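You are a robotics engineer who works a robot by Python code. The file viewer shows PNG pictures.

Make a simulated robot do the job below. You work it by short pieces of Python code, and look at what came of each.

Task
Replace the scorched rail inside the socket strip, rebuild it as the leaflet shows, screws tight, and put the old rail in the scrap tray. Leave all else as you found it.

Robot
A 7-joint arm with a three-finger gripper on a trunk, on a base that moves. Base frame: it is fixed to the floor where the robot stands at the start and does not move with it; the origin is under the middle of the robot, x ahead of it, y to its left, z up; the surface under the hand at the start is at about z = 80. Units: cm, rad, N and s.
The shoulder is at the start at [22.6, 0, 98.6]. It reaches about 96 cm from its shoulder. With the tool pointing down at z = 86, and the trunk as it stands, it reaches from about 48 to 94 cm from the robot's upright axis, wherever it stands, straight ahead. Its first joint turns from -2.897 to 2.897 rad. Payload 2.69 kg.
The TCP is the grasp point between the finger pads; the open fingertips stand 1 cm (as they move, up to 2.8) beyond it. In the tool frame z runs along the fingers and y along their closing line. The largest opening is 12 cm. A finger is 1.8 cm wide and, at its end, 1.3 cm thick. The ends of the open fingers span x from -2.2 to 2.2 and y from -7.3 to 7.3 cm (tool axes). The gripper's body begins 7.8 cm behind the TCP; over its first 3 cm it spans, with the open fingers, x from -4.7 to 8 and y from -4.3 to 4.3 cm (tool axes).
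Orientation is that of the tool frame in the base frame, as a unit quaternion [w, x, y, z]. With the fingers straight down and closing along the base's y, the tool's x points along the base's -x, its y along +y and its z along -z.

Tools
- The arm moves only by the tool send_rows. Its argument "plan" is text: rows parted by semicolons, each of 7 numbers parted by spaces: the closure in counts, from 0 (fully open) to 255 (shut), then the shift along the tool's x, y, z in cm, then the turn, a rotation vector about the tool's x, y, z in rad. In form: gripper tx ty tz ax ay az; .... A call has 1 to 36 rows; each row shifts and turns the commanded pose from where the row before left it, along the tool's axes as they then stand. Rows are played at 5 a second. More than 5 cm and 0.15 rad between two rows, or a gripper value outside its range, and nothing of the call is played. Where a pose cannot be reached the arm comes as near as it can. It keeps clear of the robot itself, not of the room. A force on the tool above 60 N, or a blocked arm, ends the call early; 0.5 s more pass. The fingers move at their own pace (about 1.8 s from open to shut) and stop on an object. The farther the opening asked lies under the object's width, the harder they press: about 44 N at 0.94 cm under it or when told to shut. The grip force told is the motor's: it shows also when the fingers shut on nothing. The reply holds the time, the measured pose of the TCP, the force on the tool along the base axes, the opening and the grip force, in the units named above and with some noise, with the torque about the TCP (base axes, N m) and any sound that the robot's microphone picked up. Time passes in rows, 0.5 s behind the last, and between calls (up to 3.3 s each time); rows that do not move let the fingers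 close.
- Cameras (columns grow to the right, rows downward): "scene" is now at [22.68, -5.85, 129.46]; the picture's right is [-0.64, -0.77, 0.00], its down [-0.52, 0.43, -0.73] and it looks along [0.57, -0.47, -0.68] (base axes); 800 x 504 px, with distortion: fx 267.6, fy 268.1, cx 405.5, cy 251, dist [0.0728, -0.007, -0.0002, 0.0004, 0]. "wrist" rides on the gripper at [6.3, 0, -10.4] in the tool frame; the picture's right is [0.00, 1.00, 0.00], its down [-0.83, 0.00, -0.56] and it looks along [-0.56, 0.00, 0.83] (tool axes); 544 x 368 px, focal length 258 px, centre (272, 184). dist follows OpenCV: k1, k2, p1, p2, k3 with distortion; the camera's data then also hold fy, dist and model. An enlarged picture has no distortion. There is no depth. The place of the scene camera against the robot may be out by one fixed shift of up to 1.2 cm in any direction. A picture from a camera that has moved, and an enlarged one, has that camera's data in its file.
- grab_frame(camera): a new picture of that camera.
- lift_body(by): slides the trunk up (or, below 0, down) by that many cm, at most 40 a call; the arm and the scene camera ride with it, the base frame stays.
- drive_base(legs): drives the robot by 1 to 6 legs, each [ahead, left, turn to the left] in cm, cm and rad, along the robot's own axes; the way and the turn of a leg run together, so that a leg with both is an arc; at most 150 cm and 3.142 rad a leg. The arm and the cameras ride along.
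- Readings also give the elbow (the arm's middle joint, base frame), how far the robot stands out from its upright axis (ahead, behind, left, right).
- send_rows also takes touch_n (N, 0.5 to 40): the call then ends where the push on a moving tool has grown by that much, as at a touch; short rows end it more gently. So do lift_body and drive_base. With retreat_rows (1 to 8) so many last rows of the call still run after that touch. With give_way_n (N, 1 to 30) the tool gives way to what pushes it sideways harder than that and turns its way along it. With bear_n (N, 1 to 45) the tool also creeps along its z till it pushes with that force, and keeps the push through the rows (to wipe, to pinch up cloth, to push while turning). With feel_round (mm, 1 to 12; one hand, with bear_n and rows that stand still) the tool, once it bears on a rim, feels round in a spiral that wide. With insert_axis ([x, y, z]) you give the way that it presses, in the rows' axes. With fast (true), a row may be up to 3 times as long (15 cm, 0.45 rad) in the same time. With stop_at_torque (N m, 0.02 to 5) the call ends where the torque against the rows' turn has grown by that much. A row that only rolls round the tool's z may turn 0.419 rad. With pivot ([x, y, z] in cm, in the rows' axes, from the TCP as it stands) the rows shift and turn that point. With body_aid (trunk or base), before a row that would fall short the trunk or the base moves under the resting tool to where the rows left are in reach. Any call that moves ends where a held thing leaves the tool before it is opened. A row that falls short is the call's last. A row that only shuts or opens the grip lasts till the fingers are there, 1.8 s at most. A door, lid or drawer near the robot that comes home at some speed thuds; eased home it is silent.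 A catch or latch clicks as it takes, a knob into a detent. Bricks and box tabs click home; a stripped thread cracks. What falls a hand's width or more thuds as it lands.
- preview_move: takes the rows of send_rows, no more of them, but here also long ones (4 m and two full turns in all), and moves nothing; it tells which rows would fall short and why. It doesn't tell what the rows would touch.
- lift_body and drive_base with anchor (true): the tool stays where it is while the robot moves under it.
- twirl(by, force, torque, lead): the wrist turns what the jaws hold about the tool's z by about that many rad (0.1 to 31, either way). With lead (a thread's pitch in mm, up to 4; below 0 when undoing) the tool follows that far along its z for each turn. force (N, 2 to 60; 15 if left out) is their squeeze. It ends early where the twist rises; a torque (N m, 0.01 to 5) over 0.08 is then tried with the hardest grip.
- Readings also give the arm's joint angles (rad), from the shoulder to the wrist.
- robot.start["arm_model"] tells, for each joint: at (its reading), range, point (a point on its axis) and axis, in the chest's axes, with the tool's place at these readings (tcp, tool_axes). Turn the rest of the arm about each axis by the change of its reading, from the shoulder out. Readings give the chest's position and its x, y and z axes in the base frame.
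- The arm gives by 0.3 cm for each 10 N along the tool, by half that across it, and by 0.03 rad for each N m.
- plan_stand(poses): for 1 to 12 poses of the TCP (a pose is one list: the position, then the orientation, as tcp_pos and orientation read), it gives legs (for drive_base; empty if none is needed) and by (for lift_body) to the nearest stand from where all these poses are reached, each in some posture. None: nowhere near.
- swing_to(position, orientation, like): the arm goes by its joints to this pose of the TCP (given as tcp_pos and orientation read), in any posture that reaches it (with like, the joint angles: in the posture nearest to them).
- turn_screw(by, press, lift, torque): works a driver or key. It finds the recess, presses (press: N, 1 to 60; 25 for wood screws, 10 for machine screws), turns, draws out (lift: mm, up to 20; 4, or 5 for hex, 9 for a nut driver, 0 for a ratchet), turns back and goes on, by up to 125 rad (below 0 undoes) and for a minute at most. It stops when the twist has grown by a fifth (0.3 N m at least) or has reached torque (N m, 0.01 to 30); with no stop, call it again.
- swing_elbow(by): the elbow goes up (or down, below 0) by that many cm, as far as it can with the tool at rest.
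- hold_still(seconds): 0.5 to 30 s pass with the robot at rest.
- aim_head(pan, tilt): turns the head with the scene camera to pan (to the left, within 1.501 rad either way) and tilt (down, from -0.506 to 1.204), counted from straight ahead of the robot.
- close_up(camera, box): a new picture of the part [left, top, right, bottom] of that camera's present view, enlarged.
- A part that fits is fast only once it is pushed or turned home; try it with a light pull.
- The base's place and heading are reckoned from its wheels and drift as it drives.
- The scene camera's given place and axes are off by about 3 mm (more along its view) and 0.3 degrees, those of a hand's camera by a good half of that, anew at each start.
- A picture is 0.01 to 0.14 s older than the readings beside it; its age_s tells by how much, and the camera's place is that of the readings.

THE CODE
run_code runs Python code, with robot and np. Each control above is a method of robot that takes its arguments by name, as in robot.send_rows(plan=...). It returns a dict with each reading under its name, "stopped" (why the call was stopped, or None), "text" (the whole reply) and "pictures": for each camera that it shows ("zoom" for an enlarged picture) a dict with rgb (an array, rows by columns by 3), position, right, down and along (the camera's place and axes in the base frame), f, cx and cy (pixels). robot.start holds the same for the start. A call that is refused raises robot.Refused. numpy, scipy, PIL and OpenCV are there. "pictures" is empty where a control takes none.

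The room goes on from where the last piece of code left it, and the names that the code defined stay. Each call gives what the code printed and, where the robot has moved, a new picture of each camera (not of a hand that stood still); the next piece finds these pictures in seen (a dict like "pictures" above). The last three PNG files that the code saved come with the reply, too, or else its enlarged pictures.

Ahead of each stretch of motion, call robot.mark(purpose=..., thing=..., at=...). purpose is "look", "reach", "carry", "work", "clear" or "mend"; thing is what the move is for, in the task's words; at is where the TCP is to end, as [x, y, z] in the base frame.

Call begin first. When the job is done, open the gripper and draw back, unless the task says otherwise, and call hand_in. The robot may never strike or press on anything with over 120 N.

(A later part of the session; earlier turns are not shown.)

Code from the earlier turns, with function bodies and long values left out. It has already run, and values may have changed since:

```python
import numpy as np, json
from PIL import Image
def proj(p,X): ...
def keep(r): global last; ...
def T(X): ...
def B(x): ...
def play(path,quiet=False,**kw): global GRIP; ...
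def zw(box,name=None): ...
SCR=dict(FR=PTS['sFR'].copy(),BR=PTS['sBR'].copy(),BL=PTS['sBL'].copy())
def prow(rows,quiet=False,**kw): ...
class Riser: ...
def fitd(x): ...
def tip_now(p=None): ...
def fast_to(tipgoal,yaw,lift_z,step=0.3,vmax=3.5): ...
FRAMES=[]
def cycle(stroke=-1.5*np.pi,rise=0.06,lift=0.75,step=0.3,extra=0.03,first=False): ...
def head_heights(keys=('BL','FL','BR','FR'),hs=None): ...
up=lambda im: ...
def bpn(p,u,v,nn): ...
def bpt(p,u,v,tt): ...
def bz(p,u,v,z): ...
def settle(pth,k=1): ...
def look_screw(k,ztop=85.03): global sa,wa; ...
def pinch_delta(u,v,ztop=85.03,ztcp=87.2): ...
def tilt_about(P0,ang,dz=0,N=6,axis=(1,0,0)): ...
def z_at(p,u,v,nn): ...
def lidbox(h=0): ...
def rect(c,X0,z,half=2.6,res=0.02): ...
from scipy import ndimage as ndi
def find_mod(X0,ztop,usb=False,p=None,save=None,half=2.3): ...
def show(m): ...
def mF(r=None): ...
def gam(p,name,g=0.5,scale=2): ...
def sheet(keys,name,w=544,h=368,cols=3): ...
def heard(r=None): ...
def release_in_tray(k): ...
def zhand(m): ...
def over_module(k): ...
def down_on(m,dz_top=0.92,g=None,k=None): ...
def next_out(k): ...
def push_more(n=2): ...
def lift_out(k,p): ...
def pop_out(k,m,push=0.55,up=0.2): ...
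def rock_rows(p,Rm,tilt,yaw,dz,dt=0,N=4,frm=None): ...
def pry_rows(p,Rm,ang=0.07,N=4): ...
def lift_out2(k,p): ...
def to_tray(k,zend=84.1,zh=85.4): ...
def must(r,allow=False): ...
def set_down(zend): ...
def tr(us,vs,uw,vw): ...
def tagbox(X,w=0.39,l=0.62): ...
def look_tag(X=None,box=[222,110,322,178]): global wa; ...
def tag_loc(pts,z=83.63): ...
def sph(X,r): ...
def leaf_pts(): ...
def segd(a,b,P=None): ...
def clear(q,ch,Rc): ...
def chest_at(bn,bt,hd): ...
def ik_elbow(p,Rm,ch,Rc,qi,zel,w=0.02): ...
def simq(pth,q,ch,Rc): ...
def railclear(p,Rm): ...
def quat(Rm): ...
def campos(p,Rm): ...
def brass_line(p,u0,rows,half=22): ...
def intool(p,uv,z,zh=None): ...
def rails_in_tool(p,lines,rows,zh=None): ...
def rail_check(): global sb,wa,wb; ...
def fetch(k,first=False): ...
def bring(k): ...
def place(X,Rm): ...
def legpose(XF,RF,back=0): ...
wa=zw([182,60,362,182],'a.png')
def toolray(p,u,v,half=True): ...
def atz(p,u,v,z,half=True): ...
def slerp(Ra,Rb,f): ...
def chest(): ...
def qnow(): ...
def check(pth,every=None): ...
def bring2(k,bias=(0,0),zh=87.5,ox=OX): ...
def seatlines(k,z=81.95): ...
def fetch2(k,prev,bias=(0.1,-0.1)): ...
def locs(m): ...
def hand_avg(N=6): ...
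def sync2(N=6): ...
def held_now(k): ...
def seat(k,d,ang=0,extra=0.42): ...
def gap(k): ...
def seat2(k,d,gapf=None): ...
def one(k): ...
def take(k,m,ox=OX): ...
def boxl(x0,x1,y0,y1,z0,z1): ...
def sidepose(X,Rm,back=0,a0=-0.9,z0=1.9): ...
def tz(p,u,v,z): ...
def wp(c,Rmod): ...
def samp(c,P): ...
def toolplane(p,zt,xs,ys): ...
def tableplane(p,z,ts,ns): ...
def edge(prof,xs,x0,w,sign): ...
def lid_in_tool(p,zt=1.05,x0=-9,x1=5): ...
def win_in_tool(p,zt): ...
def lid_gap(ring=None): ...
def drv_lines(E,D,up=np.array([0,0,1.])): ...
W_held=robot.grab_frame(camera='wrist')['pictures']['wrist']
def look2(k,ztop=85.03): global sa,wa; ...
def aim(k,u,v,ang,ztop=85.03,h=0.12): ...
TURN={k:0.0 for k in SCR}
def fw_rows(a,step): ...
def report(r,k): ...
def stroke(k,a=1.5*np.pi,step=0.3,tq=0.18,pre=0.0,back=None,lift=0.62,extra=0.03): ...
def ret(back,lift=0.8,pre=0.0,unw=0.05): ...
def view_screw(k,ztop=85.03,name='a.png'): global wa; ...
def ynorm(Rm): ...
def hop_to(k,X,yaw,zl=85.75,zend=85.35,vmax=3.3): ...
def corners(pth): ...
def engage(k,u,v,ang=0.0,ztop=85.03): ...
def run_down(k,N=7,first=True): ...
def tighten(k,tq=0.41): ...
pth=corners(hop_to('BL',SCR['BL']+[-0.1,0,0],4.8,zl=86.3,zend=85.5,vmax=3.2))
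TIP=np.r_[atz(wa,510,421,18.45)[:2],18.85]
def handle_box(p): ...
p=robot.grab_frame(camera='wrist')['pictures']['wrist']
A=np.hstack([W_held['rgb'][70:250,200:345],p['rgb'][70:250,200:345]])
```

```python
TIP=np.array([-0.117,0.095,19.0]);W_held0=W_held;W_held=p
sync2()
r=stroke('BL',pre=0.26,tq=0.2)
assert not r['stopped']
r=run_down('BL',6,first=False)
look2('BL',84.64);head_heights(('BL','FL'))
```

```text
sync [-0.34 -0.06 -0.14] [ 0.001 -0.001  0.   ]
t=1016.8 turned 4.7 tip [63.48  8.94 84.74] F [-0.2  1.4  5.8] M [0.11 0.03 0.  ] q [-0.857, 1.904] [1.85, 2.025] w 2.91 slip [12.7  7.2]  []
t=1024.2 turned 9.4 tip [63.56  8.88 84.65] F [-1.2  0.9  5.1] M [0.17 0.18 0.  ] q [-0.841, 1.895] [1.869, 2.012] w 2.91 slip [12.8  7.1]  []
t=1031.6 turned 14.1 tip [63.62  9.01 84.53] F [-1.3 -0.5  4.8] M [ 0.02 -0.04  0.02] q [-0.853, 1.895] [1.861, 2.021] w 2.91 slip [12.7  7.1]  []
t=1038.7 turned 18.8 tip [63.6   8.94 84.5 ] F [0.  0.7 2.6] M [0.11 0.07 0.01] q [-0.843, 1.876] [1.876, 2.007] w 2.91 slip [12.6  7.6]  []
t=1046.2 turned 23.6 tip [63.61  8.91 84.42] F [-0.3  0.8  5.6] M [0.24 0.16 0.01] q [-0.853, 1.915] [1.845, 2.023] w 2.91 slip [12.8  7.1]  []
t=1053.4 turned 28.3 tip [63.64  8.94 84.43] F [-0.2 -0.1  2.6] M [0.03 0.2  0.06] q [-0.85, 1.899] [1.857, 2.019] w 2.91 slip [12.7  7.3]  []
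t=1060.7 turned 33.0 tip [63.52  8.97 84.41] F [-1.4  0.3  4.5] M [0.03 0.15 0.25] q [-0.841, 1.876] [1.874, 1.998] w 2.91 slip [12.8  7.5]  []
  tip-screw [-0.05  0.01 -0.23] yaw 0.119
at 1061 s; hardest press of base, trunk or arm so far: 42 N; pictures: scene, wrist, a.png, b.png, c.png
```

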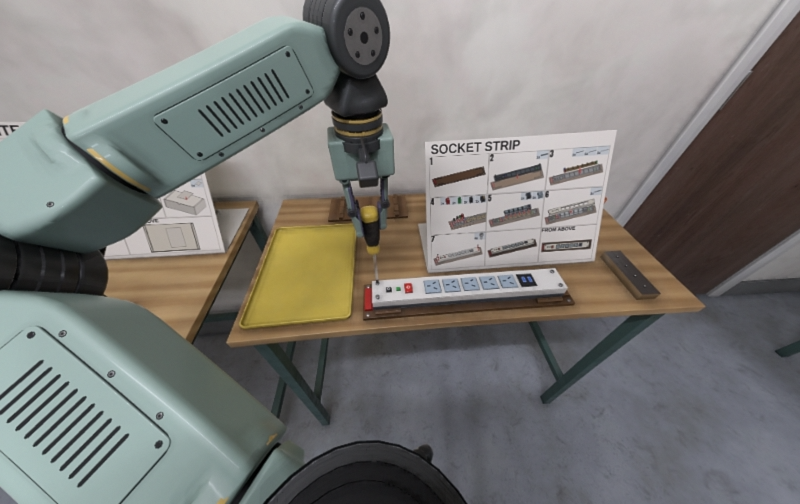

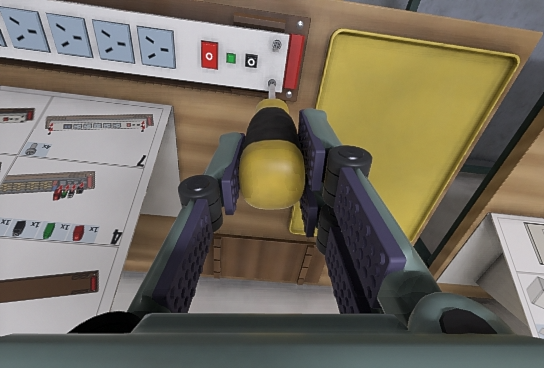

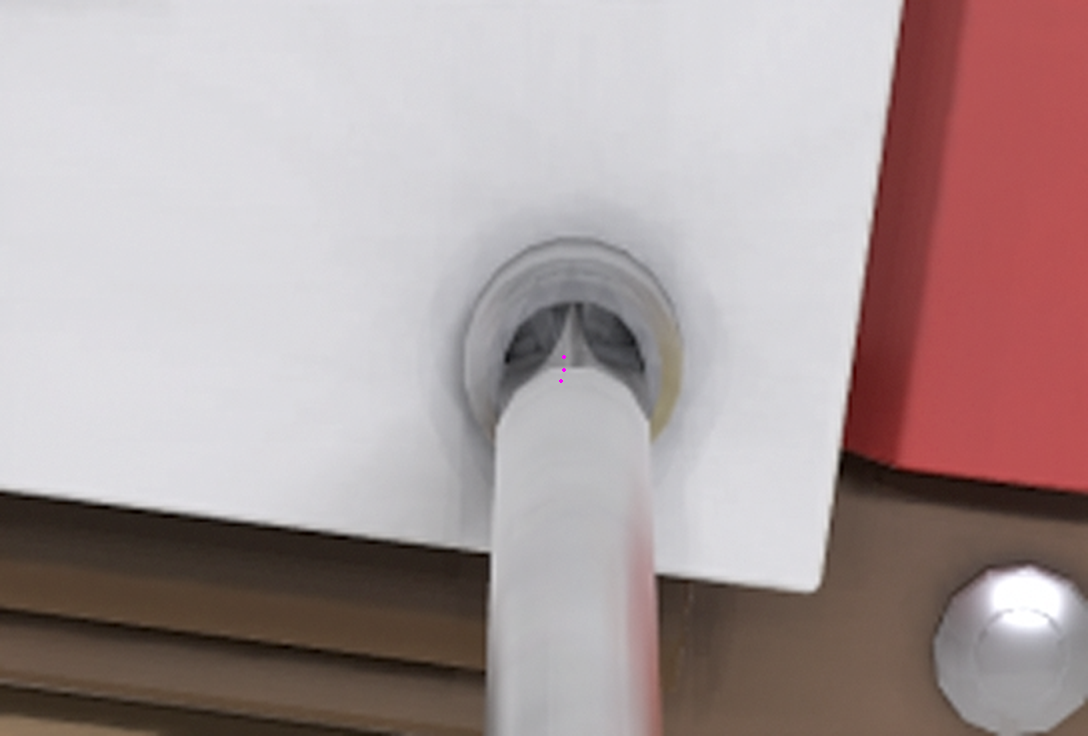

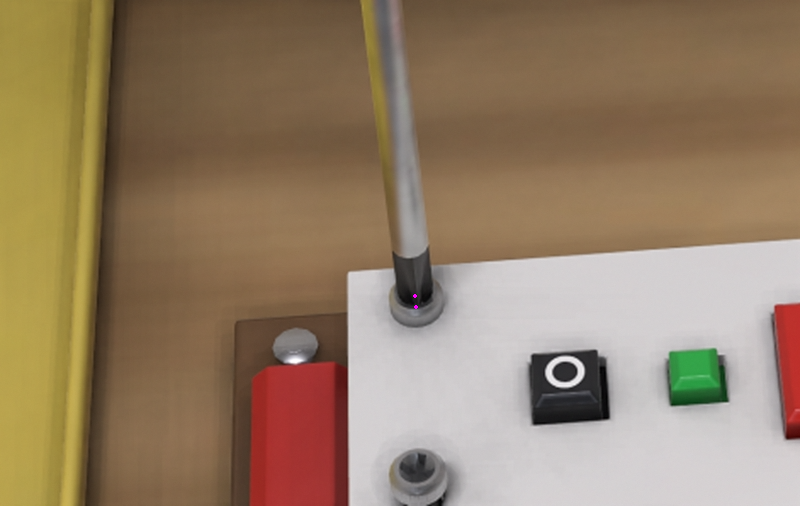

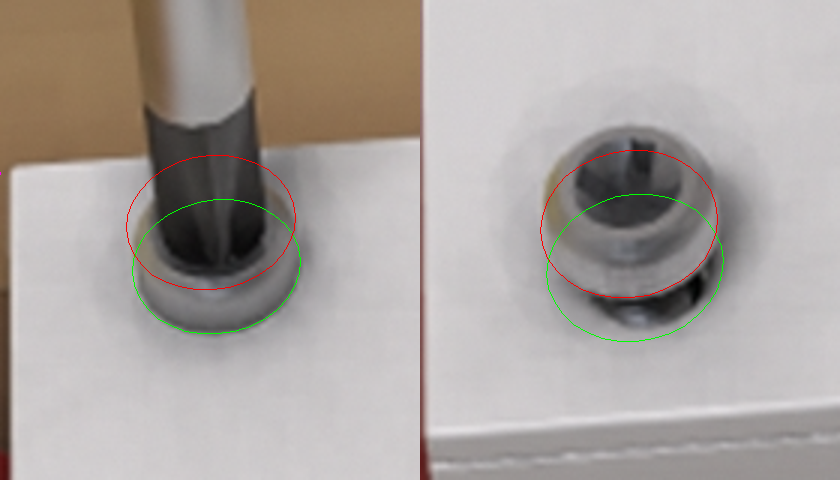

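```python
W_held=robot.grab_frame(camera='wrist')['pictures']['wrist']
r=stroke('BL',a=0.88,step=0.1,pre=0.16,tq=0.17)
print(handle_box(robot.grab_frame(camera='wrist')['pictures']['wrist']))
f=view_screw('FL')
```

```text
t=1064.1 turned 33.9 tip [63.67  8.97 84.46] F [0.  0.7 8.9] M [0.08 0.03 0.33] q [-0.831, 1.848] [1.899, 2.859] w 2.91 slip [-1.8 -0.1]  []
[(np.int64(140), np.int64(208), np.int64(239), np.int64(302)), (np.int64(98), np.int64(113), np.int64(256), np.int64(289))]
at 1064 s; hardest press of base, trunk or arm so far: 42 N; pictures: scene, wrist, a.png
```

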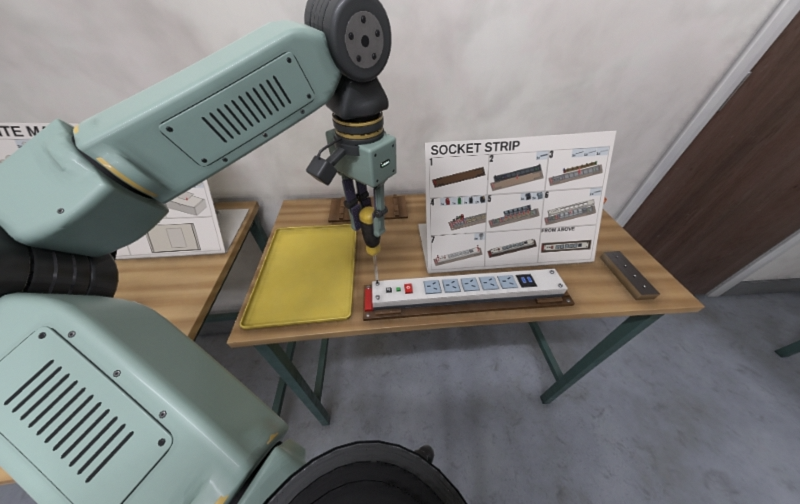

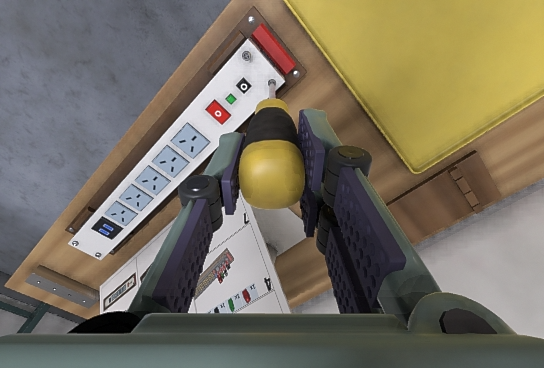

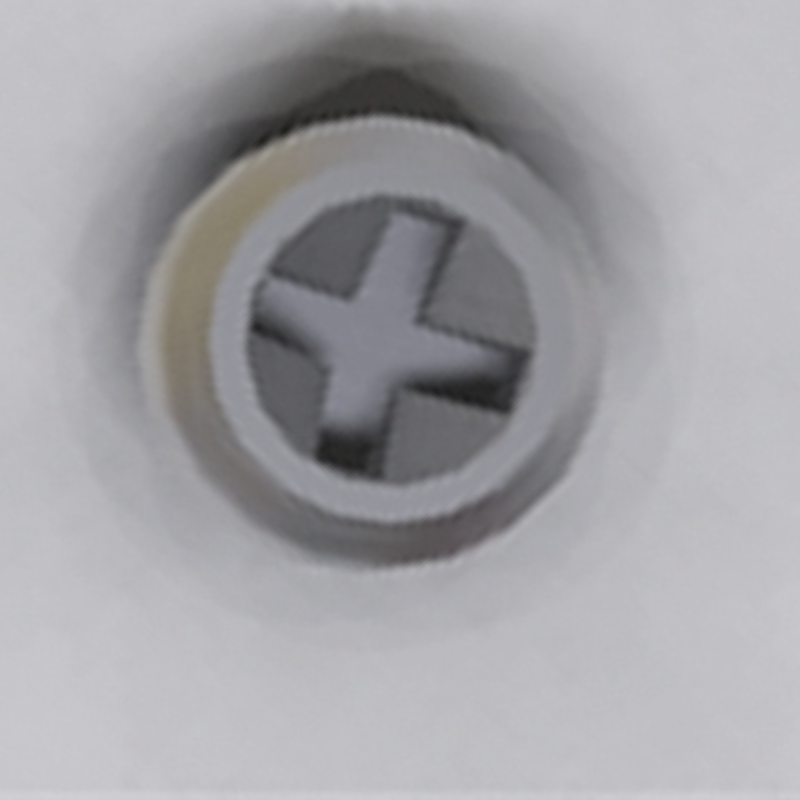

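```python
XFL=f(393,340);print(XFL,tip_now(wa))
r=ret(np.pi/2,0.85,0.02,unw=0.05);report(r,'BL')
r=stroke('BL',a=1.4,step=0.1,tq=0.41)
print(handle_box(robot.grab_frame(camera='wrist')['pictures']['wrist']))
look2('BL',84.64)
```

```text
[59.895  8.997 85.03 ] [63.672  8.971 84.459]
t=1066.2 turned 33.9 tip [63.66  8.83 84.49] F [-1.2  0.7 10.7] M [ 0.14  0.01 -0.01] q [-0.909, 2.03] [1.73, 1.33] w 2.91 slip [-0.6  0.1]  []
t=1069.3 turned 34.5 tip [63.65  8.95 84.39] F [-1.7  0.1 -0.9] M [0.   0.08 0.03] q [-0.845, 1.899] [1.861, 1.951] w 2.91 slip [0.1 0.2] stopped in row 9: the torque grew by the amount asked; the commanded pose is now the measured one []
[(np.int64(140), np.int64(229), np.int64(240), np.int64(304)), (np.int64(98), np.int64(113), np.int64(257), np.int64(289))]
  tip-screw [ 0.08 -0.02 -0.25] yaw 0.176
at 1069 s; hardest press of base, trunk or arm so far: 42 N; pictures: scene, wrist, a.png, b.png
```

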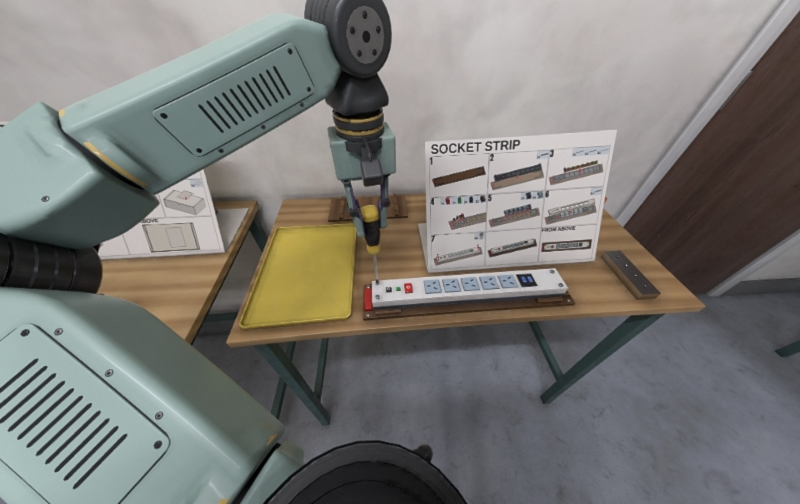

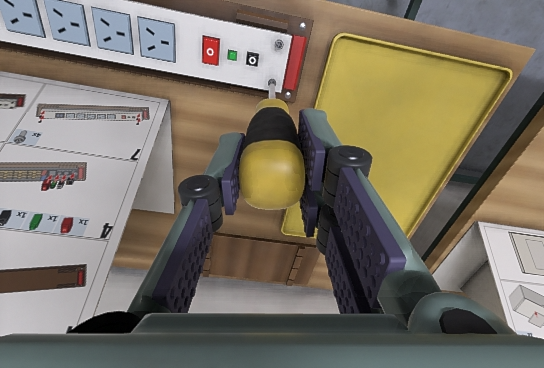

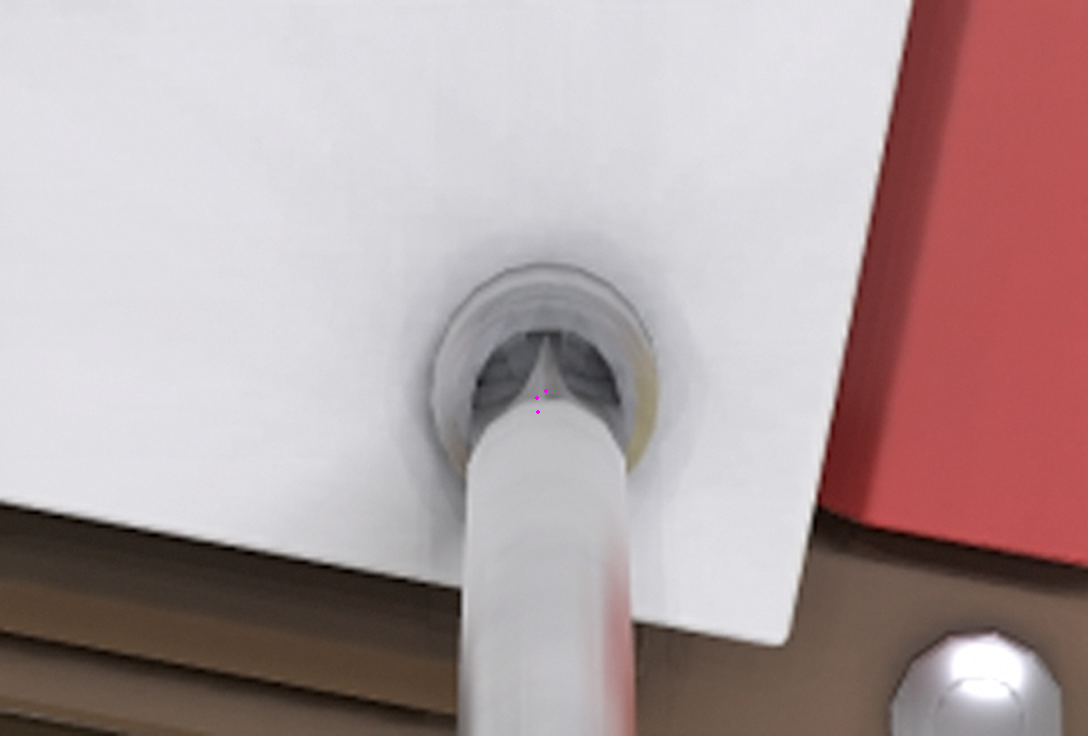

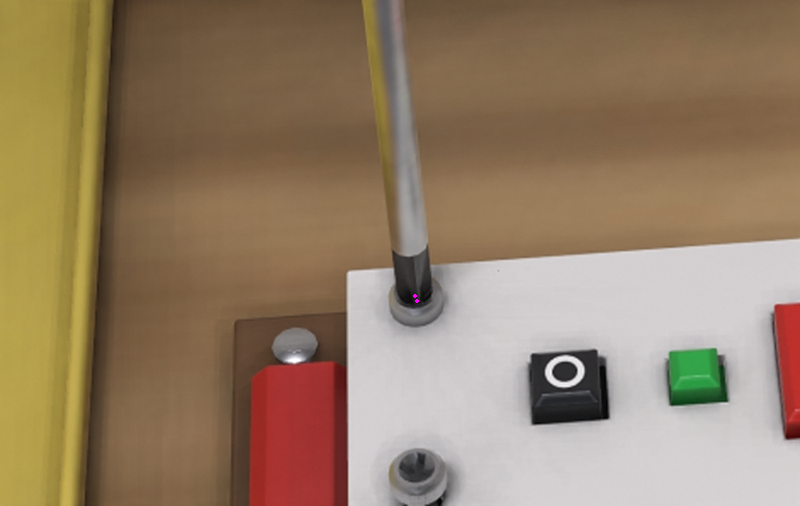

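```python
TIP=np.array([-0.1,0.12,19.0])
pth=corners(hop_to('FL',XFL+[-0.03,0,0],4.42,zl=85.8,zend=85.4))
r=must(play(pth,fast=True))
look2('FL')
print(handle_box(robot.grab_frame(camera='wrist')['pictures']['wrist']))
```

```text
t=1073.3 tcp [ 60.01   9.3  104.49] cmd [ 59.78   9.13 104.4 ] rot err [ 0.    -0.006 -0.003] F [ 0.2 -0.5 -1.6] M [-0.03 -0.01 -0.02] w 2.91 gf 43.8 stop None
   q [-0.995, 2.011, 1.089, 2.028, 0.958, 1.759, -2.267] elbow [ 38.  37. 120.] trunk [-60.1, 1.2]
   >> joints allow a turn about the tool's z of: [5.411, -0.698] | hardest press of base, trunk or arm so far: 42 N
  tip-screw [0.17 0.29 0.43] yaw -1.867
[(np.int64(140), np.int64(207), np.int64(240), np.int64(296)), (np.int64(98), np.int64(112), np.int64(255), np.int64(287))]
at 1073 s; hardest press of base, trunk or arm so far: 42 N; pictures: scene, wrist, a.png, b.png
```

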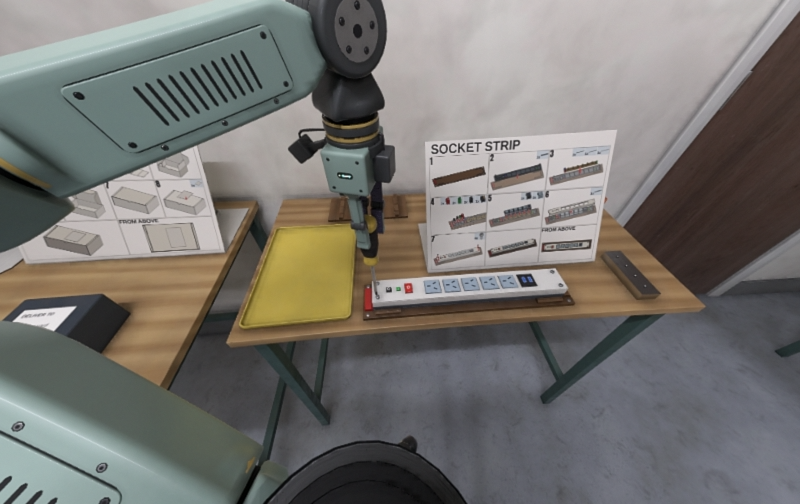

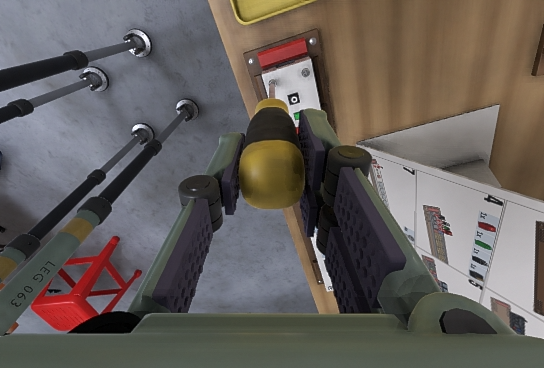

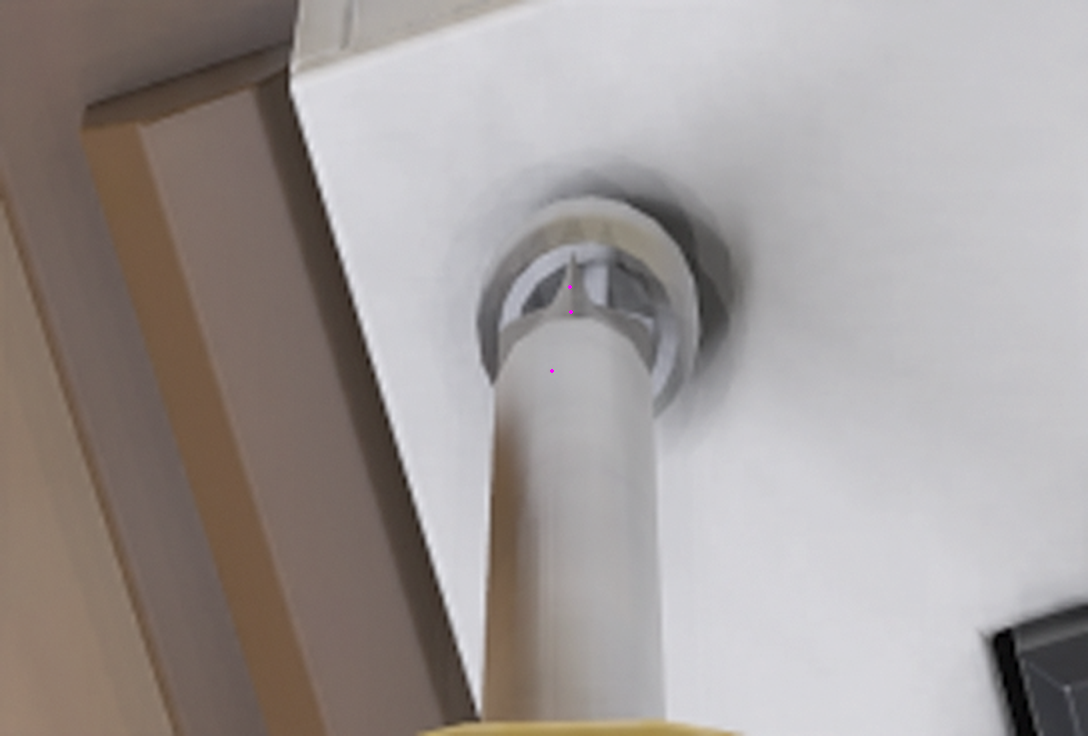

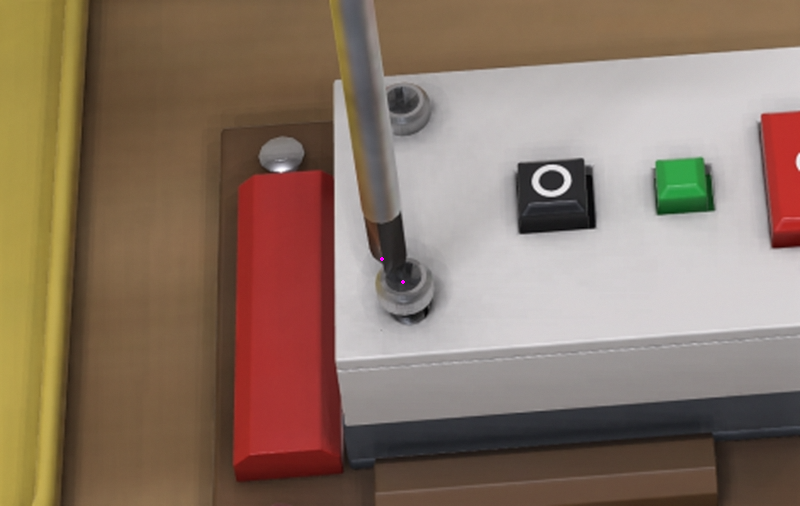

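```python
r=engage('FL',587,333,0.0)
look2('FL')
```

```text
delta [ 0.01 -0.19 -0.43]
t=1074.8 turned 0.0 tip [59.85  8.93 84.79] F [ 0.9  0.2 10.1] M [ 0.08 -0.05 -0.01] q [-0.993, 2.007] [1.744, -2.276] w 2.91 slip [ -2.1 -10.4]  []
  tip-screw [ 0.07 -0.05 -0.24] yaw -1.869
at 1075 s; hardest press of base, trunk or arm so far: 42 N; pictures: scene, wrist, a.png, b.png
```

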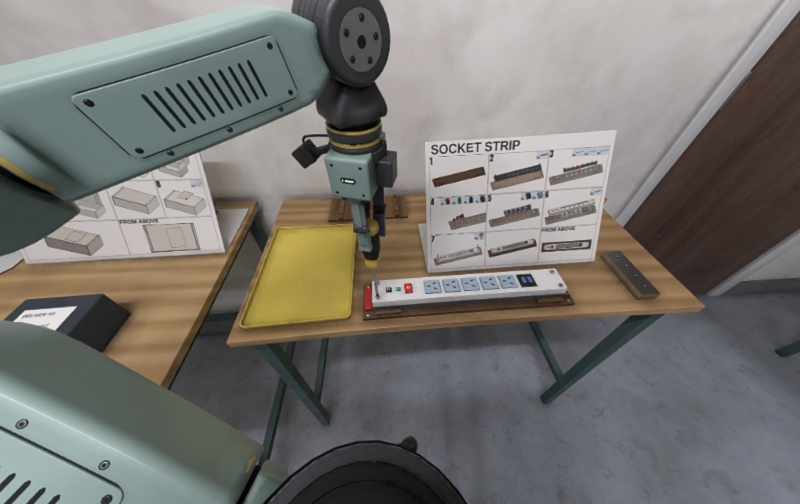

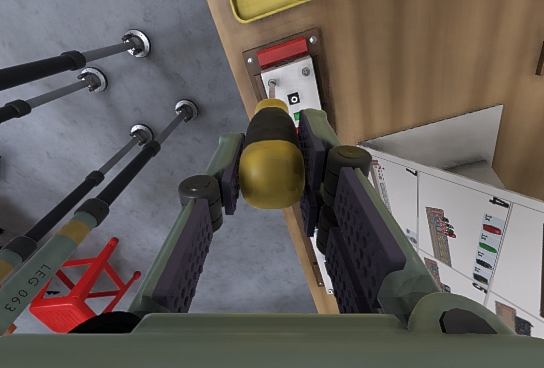

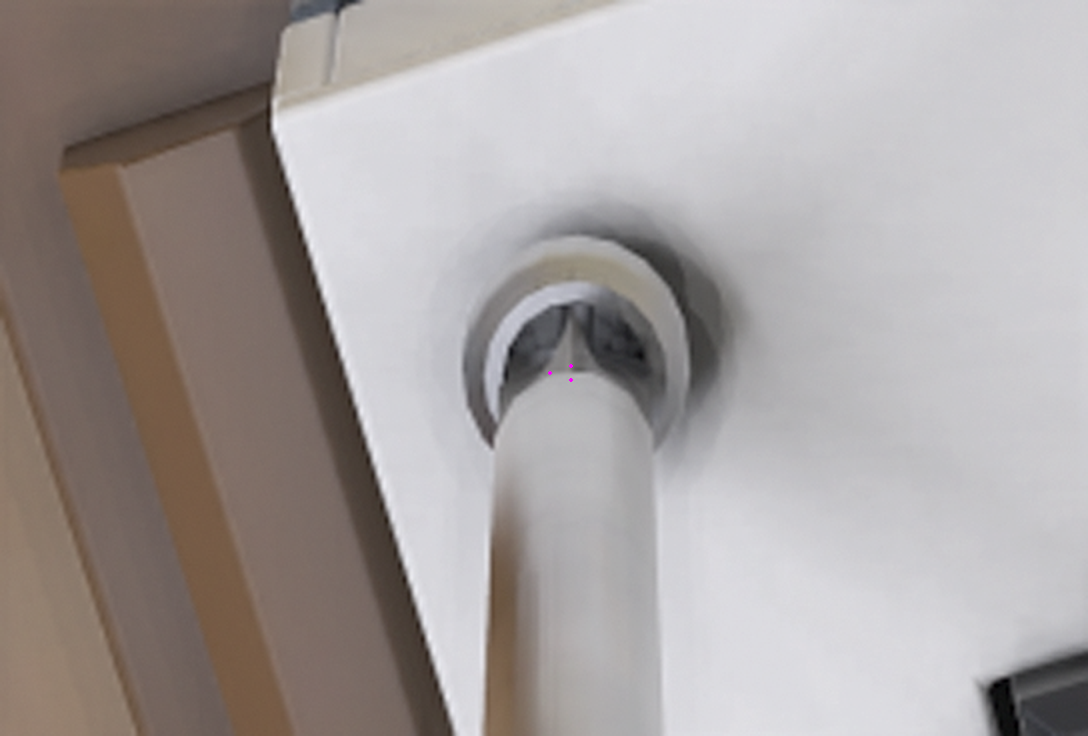

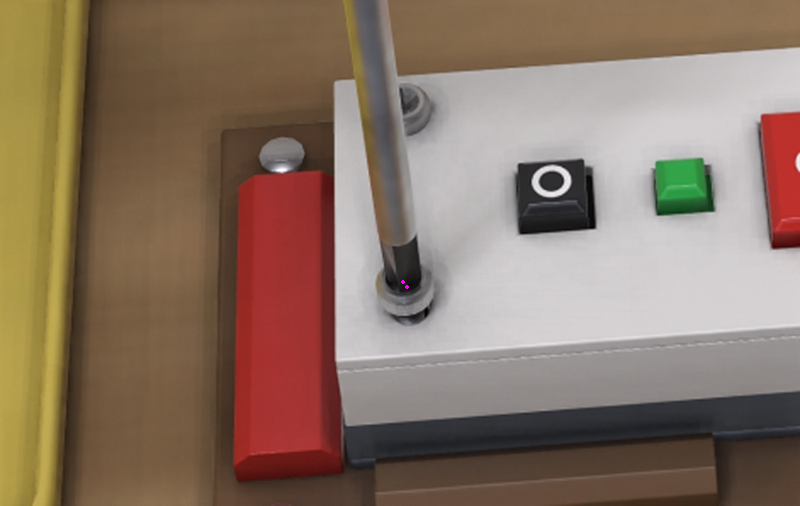

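```python
def report(r,k):
    p=robot.grab_frame(camera='wrist')['pictures']['wrist'];hb=handle_box(p)
    print('t=%.1f'%r['time_s'],'turned %.1f'%TURN[k],'tip',tip_now(p).round(2),'F',T(r['wrist_force']).round(1),'M',T(r['torque']).round(2),'q',r['joint angles'][:2],r['joint angles'][5:],'w',r['gripper_width'],'cap',[int(x) for x in hb[0][:2]] if hb else None,r['stopped'] or '',heard(r))
r=stroke('FL',step=0.22,tq=0.15)
if not r['stopped'] and not heard(r): r=run_down('FL',6,first=False)
look2('FL',84.64);head_heights(('BL','FL'))
```

```text
t=1080.0 turned 4.7 tip [59.85  8.98 84.76] F [0.2 2.1 8.2] M [0.31 0.17 0.01] q [-0.909, 1.878] [1.871, 2.344] w 2.91 cap [140, 208]  []
t=1087.2 turned 9.4 tip [59.92  9.03 84.72] F [-0.7  1.3  6.2] M [ 0.22  0.06 -0.03] q [-0.927, 1.909] [1.841, 2.358] w 2.91 cap [140, 209]  []
t=1094.4 turned 14.1 tip [59.78  8.96 84.68] F [-0.4  0.4  2.3] M [ 0.2   0.12 -0.01] q [-0.916, 1.885] [1.861, 2.349] w 2.91 cap [140, 209]  []
t=1101.5 turned 18.8 tip [59.7   8.93 84.61] F [-0.3  1.6  5.2] M [ 0.22  0.1  -0.01] q [-0.918, 1.89] [1.852, 2.354] w 2.91 cap [140, 209]  []
t=1108.7 turned 23.6 tip [59.87  8.9  84.48] F [-0.4  1.7  5.8] M [0.25 0.16 0.02] q [-0.908, 1.876] [1.871, 2.339] w 2.91 cap [140, 208]  []
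t=1115.9 turned 28.3 tip [59.78  8.97 84.49] F [-0.6  1.   5.5] M [0.15 0.06 0.05] q [-0.925, 1.906] [1.841, 2.358] w 2.91 cap [140, 209]  []
t=1123.2 turned 33.0 tip [59.72  8.94 84.38] F [-0.5  0.9  4.8] M [ 0.19 -0.1   0.11] q [-0.92, 1.883] [1.855, 2.339] w 2.91 cap [140, 208]  []
  tip-screw [-0.06 -0.05 -0.26] yaw -0.288
at 1123 s; hardest press of base, trunk or arm so far: 42 N; pictures: scene, wrist, a.png, b.png, c.png
```

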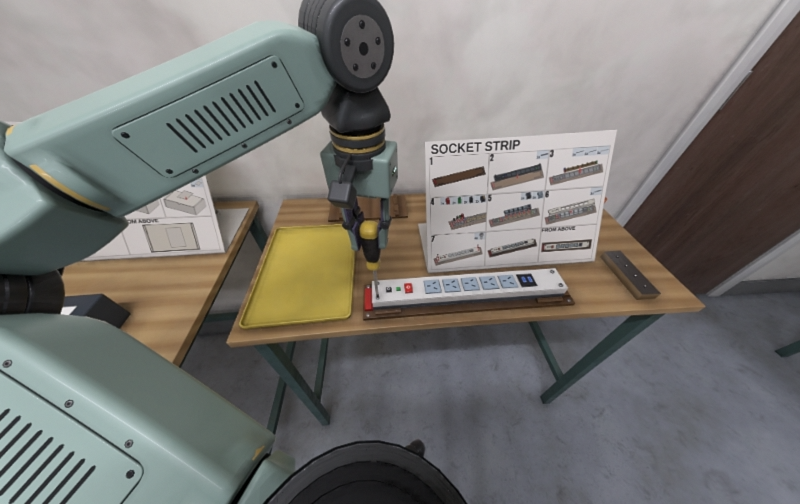

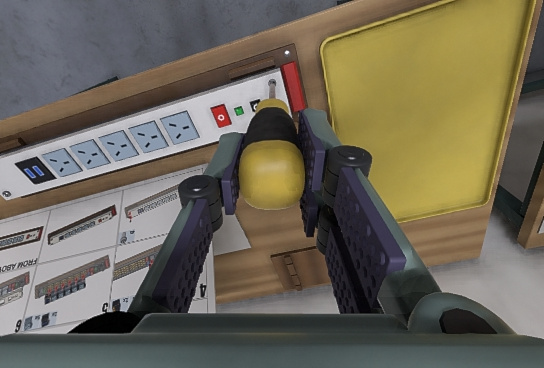

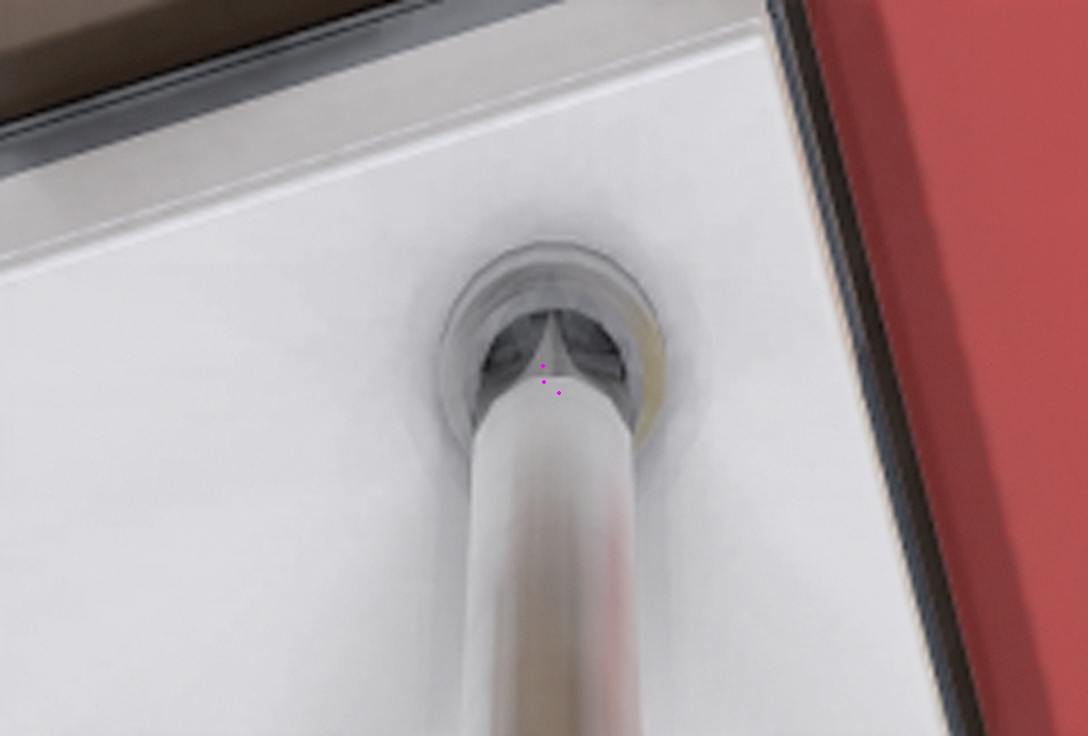

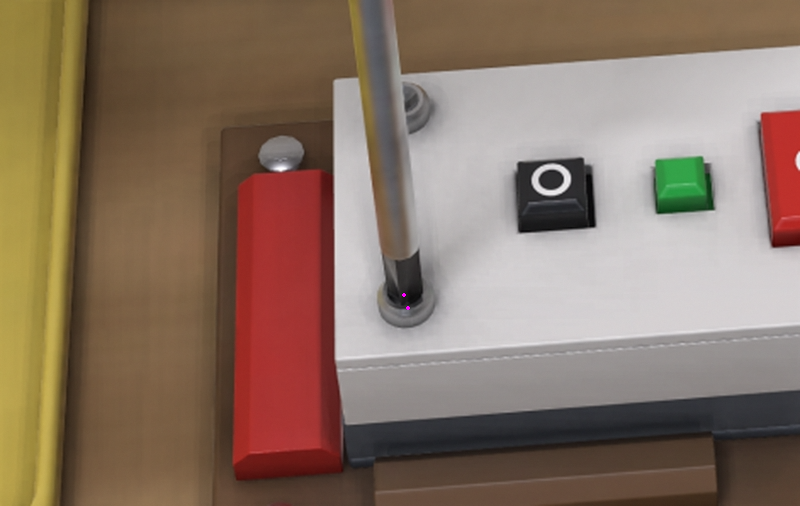

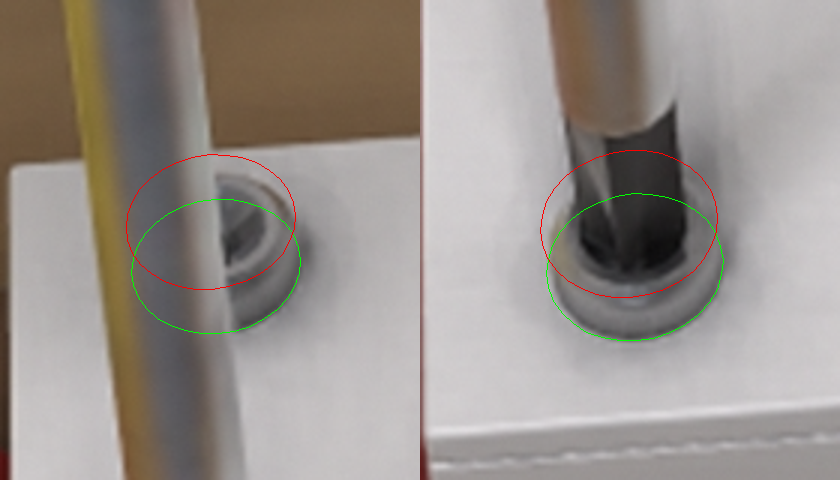

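```python
fz=T(last['wrist_force'])[2]
r=ret(1.5*np.pi,0.8,float(np.clip((10-fz)*0.02,0,0.15)),unw=0.03);report(r,'FL')
r=stroke('FL',a=3.2,step=0.13,tq=0.41)
look2('FL',84.64)
wz=zw([222,110,322,220]);gam(wz,'c.png',0.6)
```

```text
t=1127.0 turned 33.0 tip [59.82  9.06 84.35] F [-0.1  1.6  8.5] M [ 0.13  0.05 -0.08] q [-1.0, 2.007] [1.73, -2.321] w 2.91 cap [140, 208]  []
t=1133.6 turned 34.8 tip [59.96  8.94 84.35] F [ 0.1  0.3 -1. ] M [ 0.03 -0.03 -0.02] q [-0.916, 1.883] [1.855, -0.609] w 2.91 cap [140, 209] stopped in row 16: the torque grew by the amount asked; the commanded pose is now the measured one []
  tip-screw [ 0.18 -0.04 -0.29] yaw 2.676
at 1134 s; hardest press of base, trunk or arm so far: 42 N; pictures: scene, wrist, a.png, b.png, c.png
```

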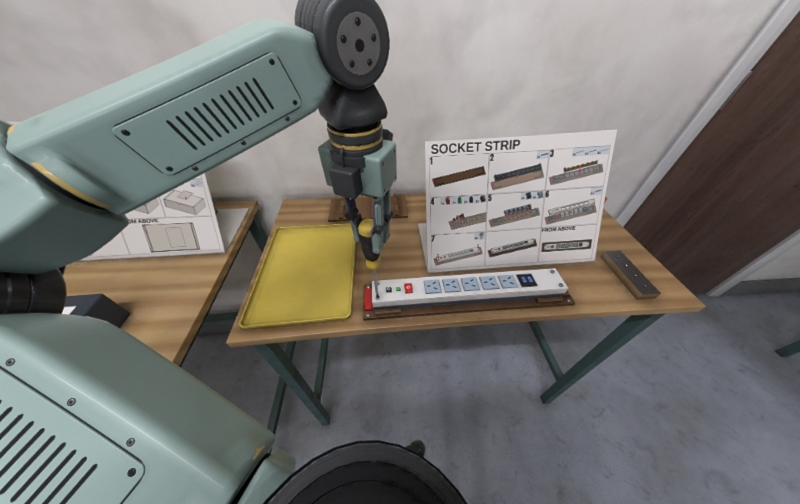

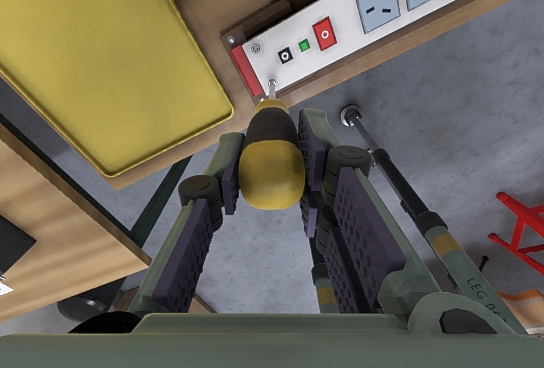

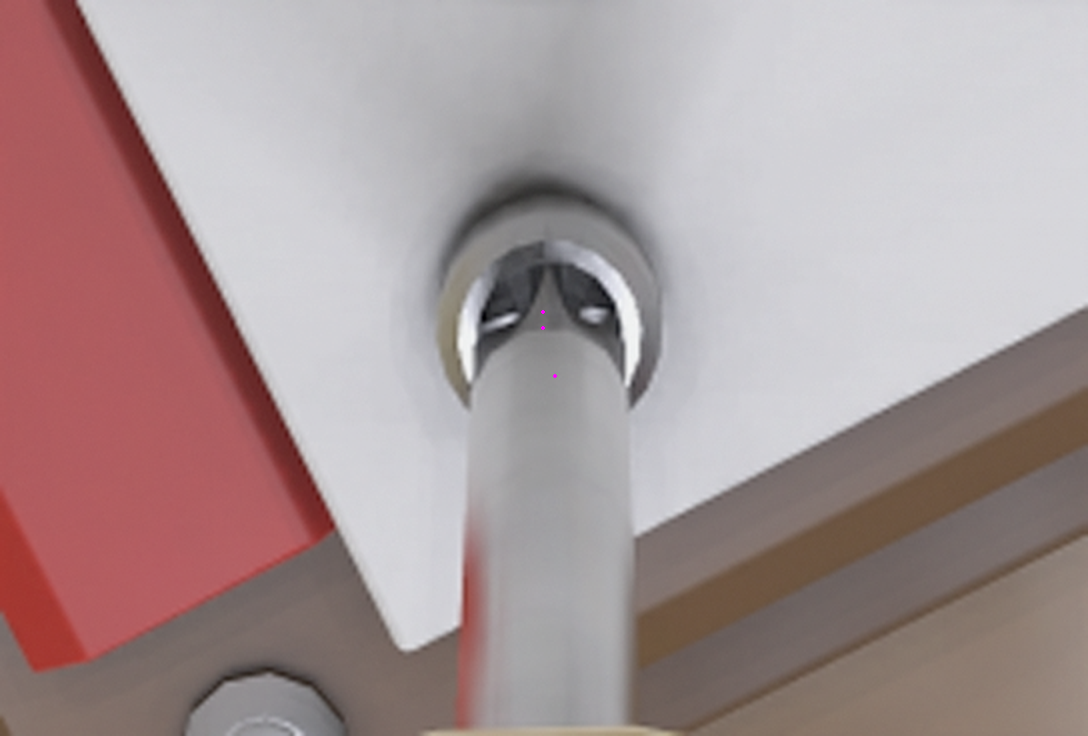

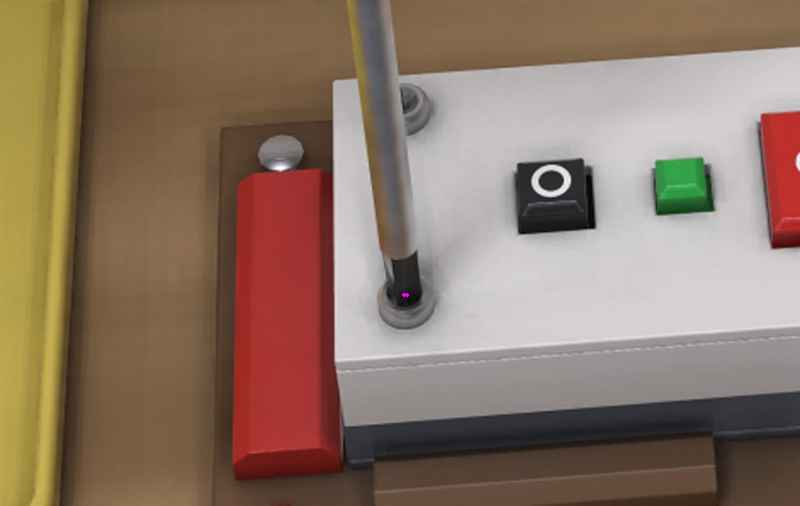

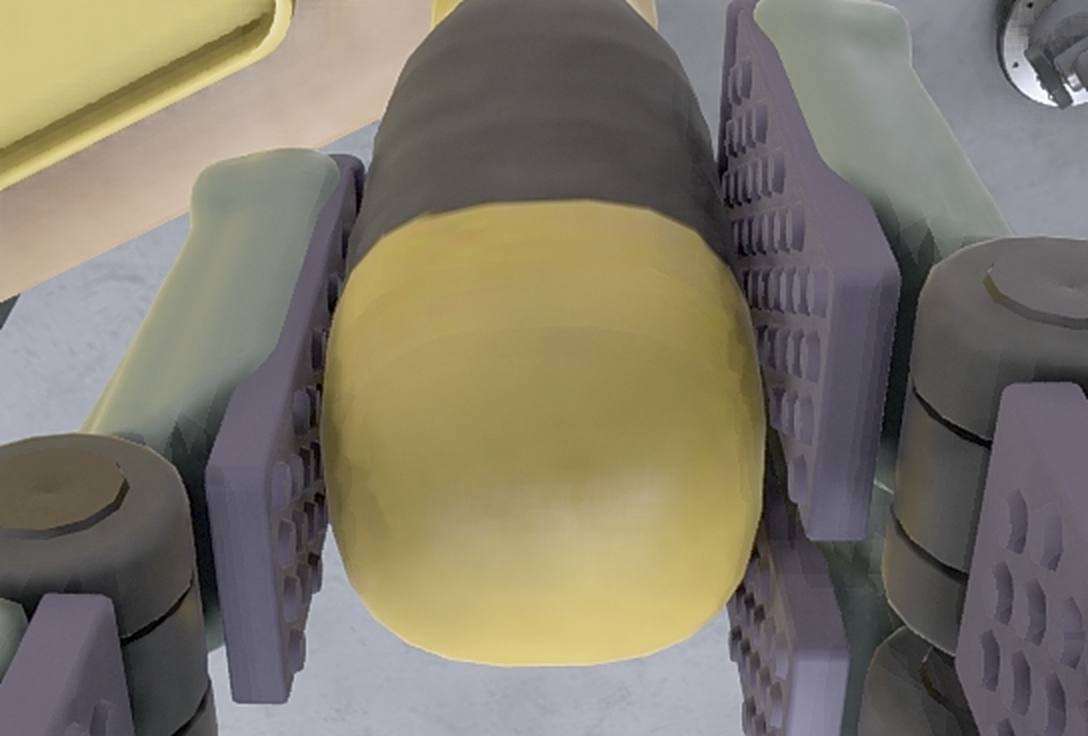

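```python
r=prow([(0.18,0),(0.18,0.05),(0,0.05)],quiet=True);TURN['FL']+=0.05;report(r,'FL')
for i in range(5):
    if T(r['torque'])[2]>0.405 or r['stopped'] or heard(r):break
    st=0.06 if T(r['torque'])[2]>0.37 else 0.11
    r=prow([(0,st)],quiet=True);TURN['FL']+=st;report(r,'FL')
```

```text
t=1134.6 turned 34.8 tip [59.91  8.87 84.3 ] F [-0.  -0.7  9.7] M [-0.07  0.07  0.39] q [-0.941, 1.916] [1.82, -0.497] w 2.91 cap [140, 209]  []
t=1135.1 turned 34.9 tip [59.92  8.85 84.4 ] F [0.3 0.3 9.6] M [-0.02  0.04  0.44] q [-0.935, 1.906] [1.829, -0.45] w 2.91 cap [140, 209]  []
at 1135 s; hardest press of base, trunk or arm so far: 42 N; pictures: scene, wrist
```

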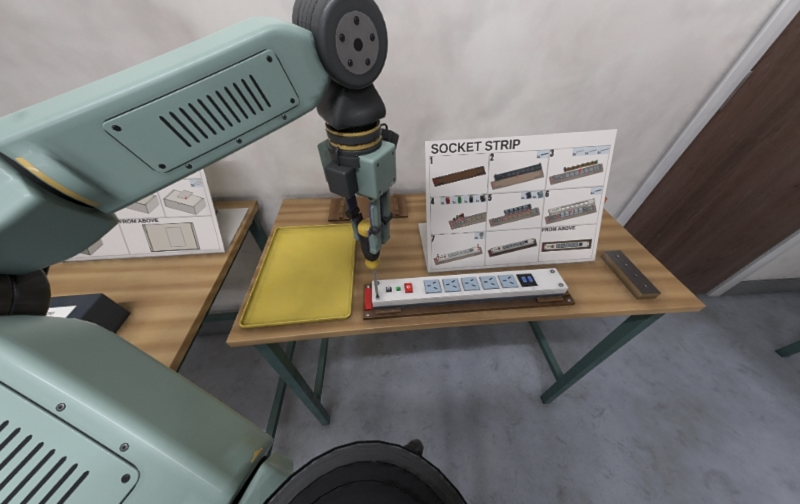

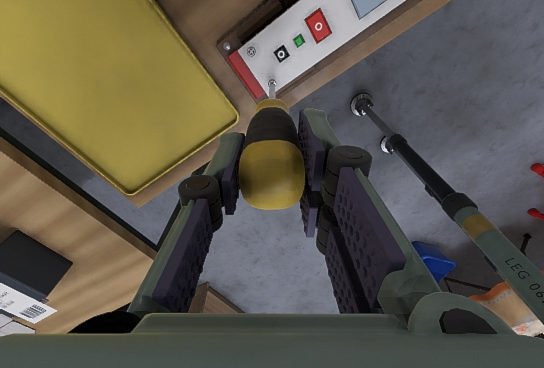

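```python
def ispic(v):return isinstance(v,dict) and 'rgb' in v and 'position' in v
cands=[]
def add(n,v):
    if ispic(v):cands.append((n,v))
for n,v in list(globals().items()):
    add(n,v)
    if isinstance(v,dict) and not ispic(v):
        for k2,v2 in list(v.items())[:50]:
            add('%s[%s]'%(n,k2),v2)
            if isinstance(v2,dict) and not ispic(v2):
                for k3,v3 in list(v2.items())[:10]:add('%s[%s][%s]'%(n,k2,k3),v3)
    if isinstance(v,list) and n!='cands':
        for i,v2 in enumerate(v[:60]):add('%s[%d]'%(n,i),v2)
for k2,v2 in robot.start['pictures'].items():add('start_'+k2,v2)
print(len(cands))
sel=[]
for n,v in cands:
    for X in([58.5,-55.2,82],[51.5,-54.8,82]):
        Dv=B(X)-np.array(v['position']);dep=Dv@v['along']
        if dep>2:
            u=proj(v,B(X));h,w=v['rgb'].shape[:2]
            if 0<u[0]<w and 0<u[1]<h and v['f']/dep>7: sel.append((n,v,u,v['f']/dep));print(n,T(v['position']).round(0),u.round(0),'px/cm %.0f'%(v['f']/dep));break
print([n for n,v in cands if n.startswith('FRAMES')][:3],len(FRAMES))
```

```text
128
zC [ 23.   3. 129.] [496. 376.] px/cm 18
W2 [ 43. -55.  95.] [269. 153.] px/cm 13
w1 [ 43. -55.  95.] [307. 254.] px/cm 32
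w3 [ 43. -55.  95.] [267. 202.] px/cm 68
W3 [ 49. -55.  90.] [268. 190.] px/cm 21
W4 [ 42. -54.  90.] [268. 133.] px/cm 14
w5 [ 42. -54.  90.] [233. 107.] px/cm 32
w6 [ 42. -55.  89.] [246. 135.] px/cm 40
w7 [ 42. -55.  89.] [261. 177.] px/cm 33
W_park [ 42. -54.  87.] [271. 106.] px/cm 15
sn [ 26.   1. 133.] [791. 429.] px/cm 18
wn [ 67. -17. 111.] [437. 324.] px/cm 14
Sref[1] [ 26.   1. 134.] [760. 207.] px/cm 21
w_park [ 42. -54.  87.] [264. 126.] px/cm 34
s_park [ 26.   6. 133.] [352. 290.] px/cm 24
W_held0 [ 42. -54.  89.] [277. 111.] px/cm 15
['FRAMES[0]', 'FRAMES[1]', 'FRAMES[2]'] 15
at 1135 s; hardest press of base, trunk or arm so far: 42 N; pictures: none, as the robot has not moved
```

```python
D_={n:v for n,v,_,_ in sel}
def g2(a,g=0.7):return (255*(a/255.)**g).astype(np.uint8)
im=np.vstack([np.hstack([g2(D_['w1']['rgb']),g2(D_['w3']['rgb'])]),np.hstack([g2(D_['w5']['rgb']),g2(D_['w7']['rgb'])])])
Image.fromarray(im).resize((1632,1104),Image.LANCZOS).save('a.png')
wz=zw([192,90,352,220]);im=np.hstack([g2(D_['w_park']['rgb']),g2(wz['rgb'])]);Image.fromarray(im).resize((1632,552),Image.LANCZOS).save('b.png')
Image.fromarray(D_['zC']['rgb']).save('c.png')
```

```text
at 1135 s; hardest press of base, trunk or arm so far: 42 N; pictures: a.png, b.png, c.png
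```

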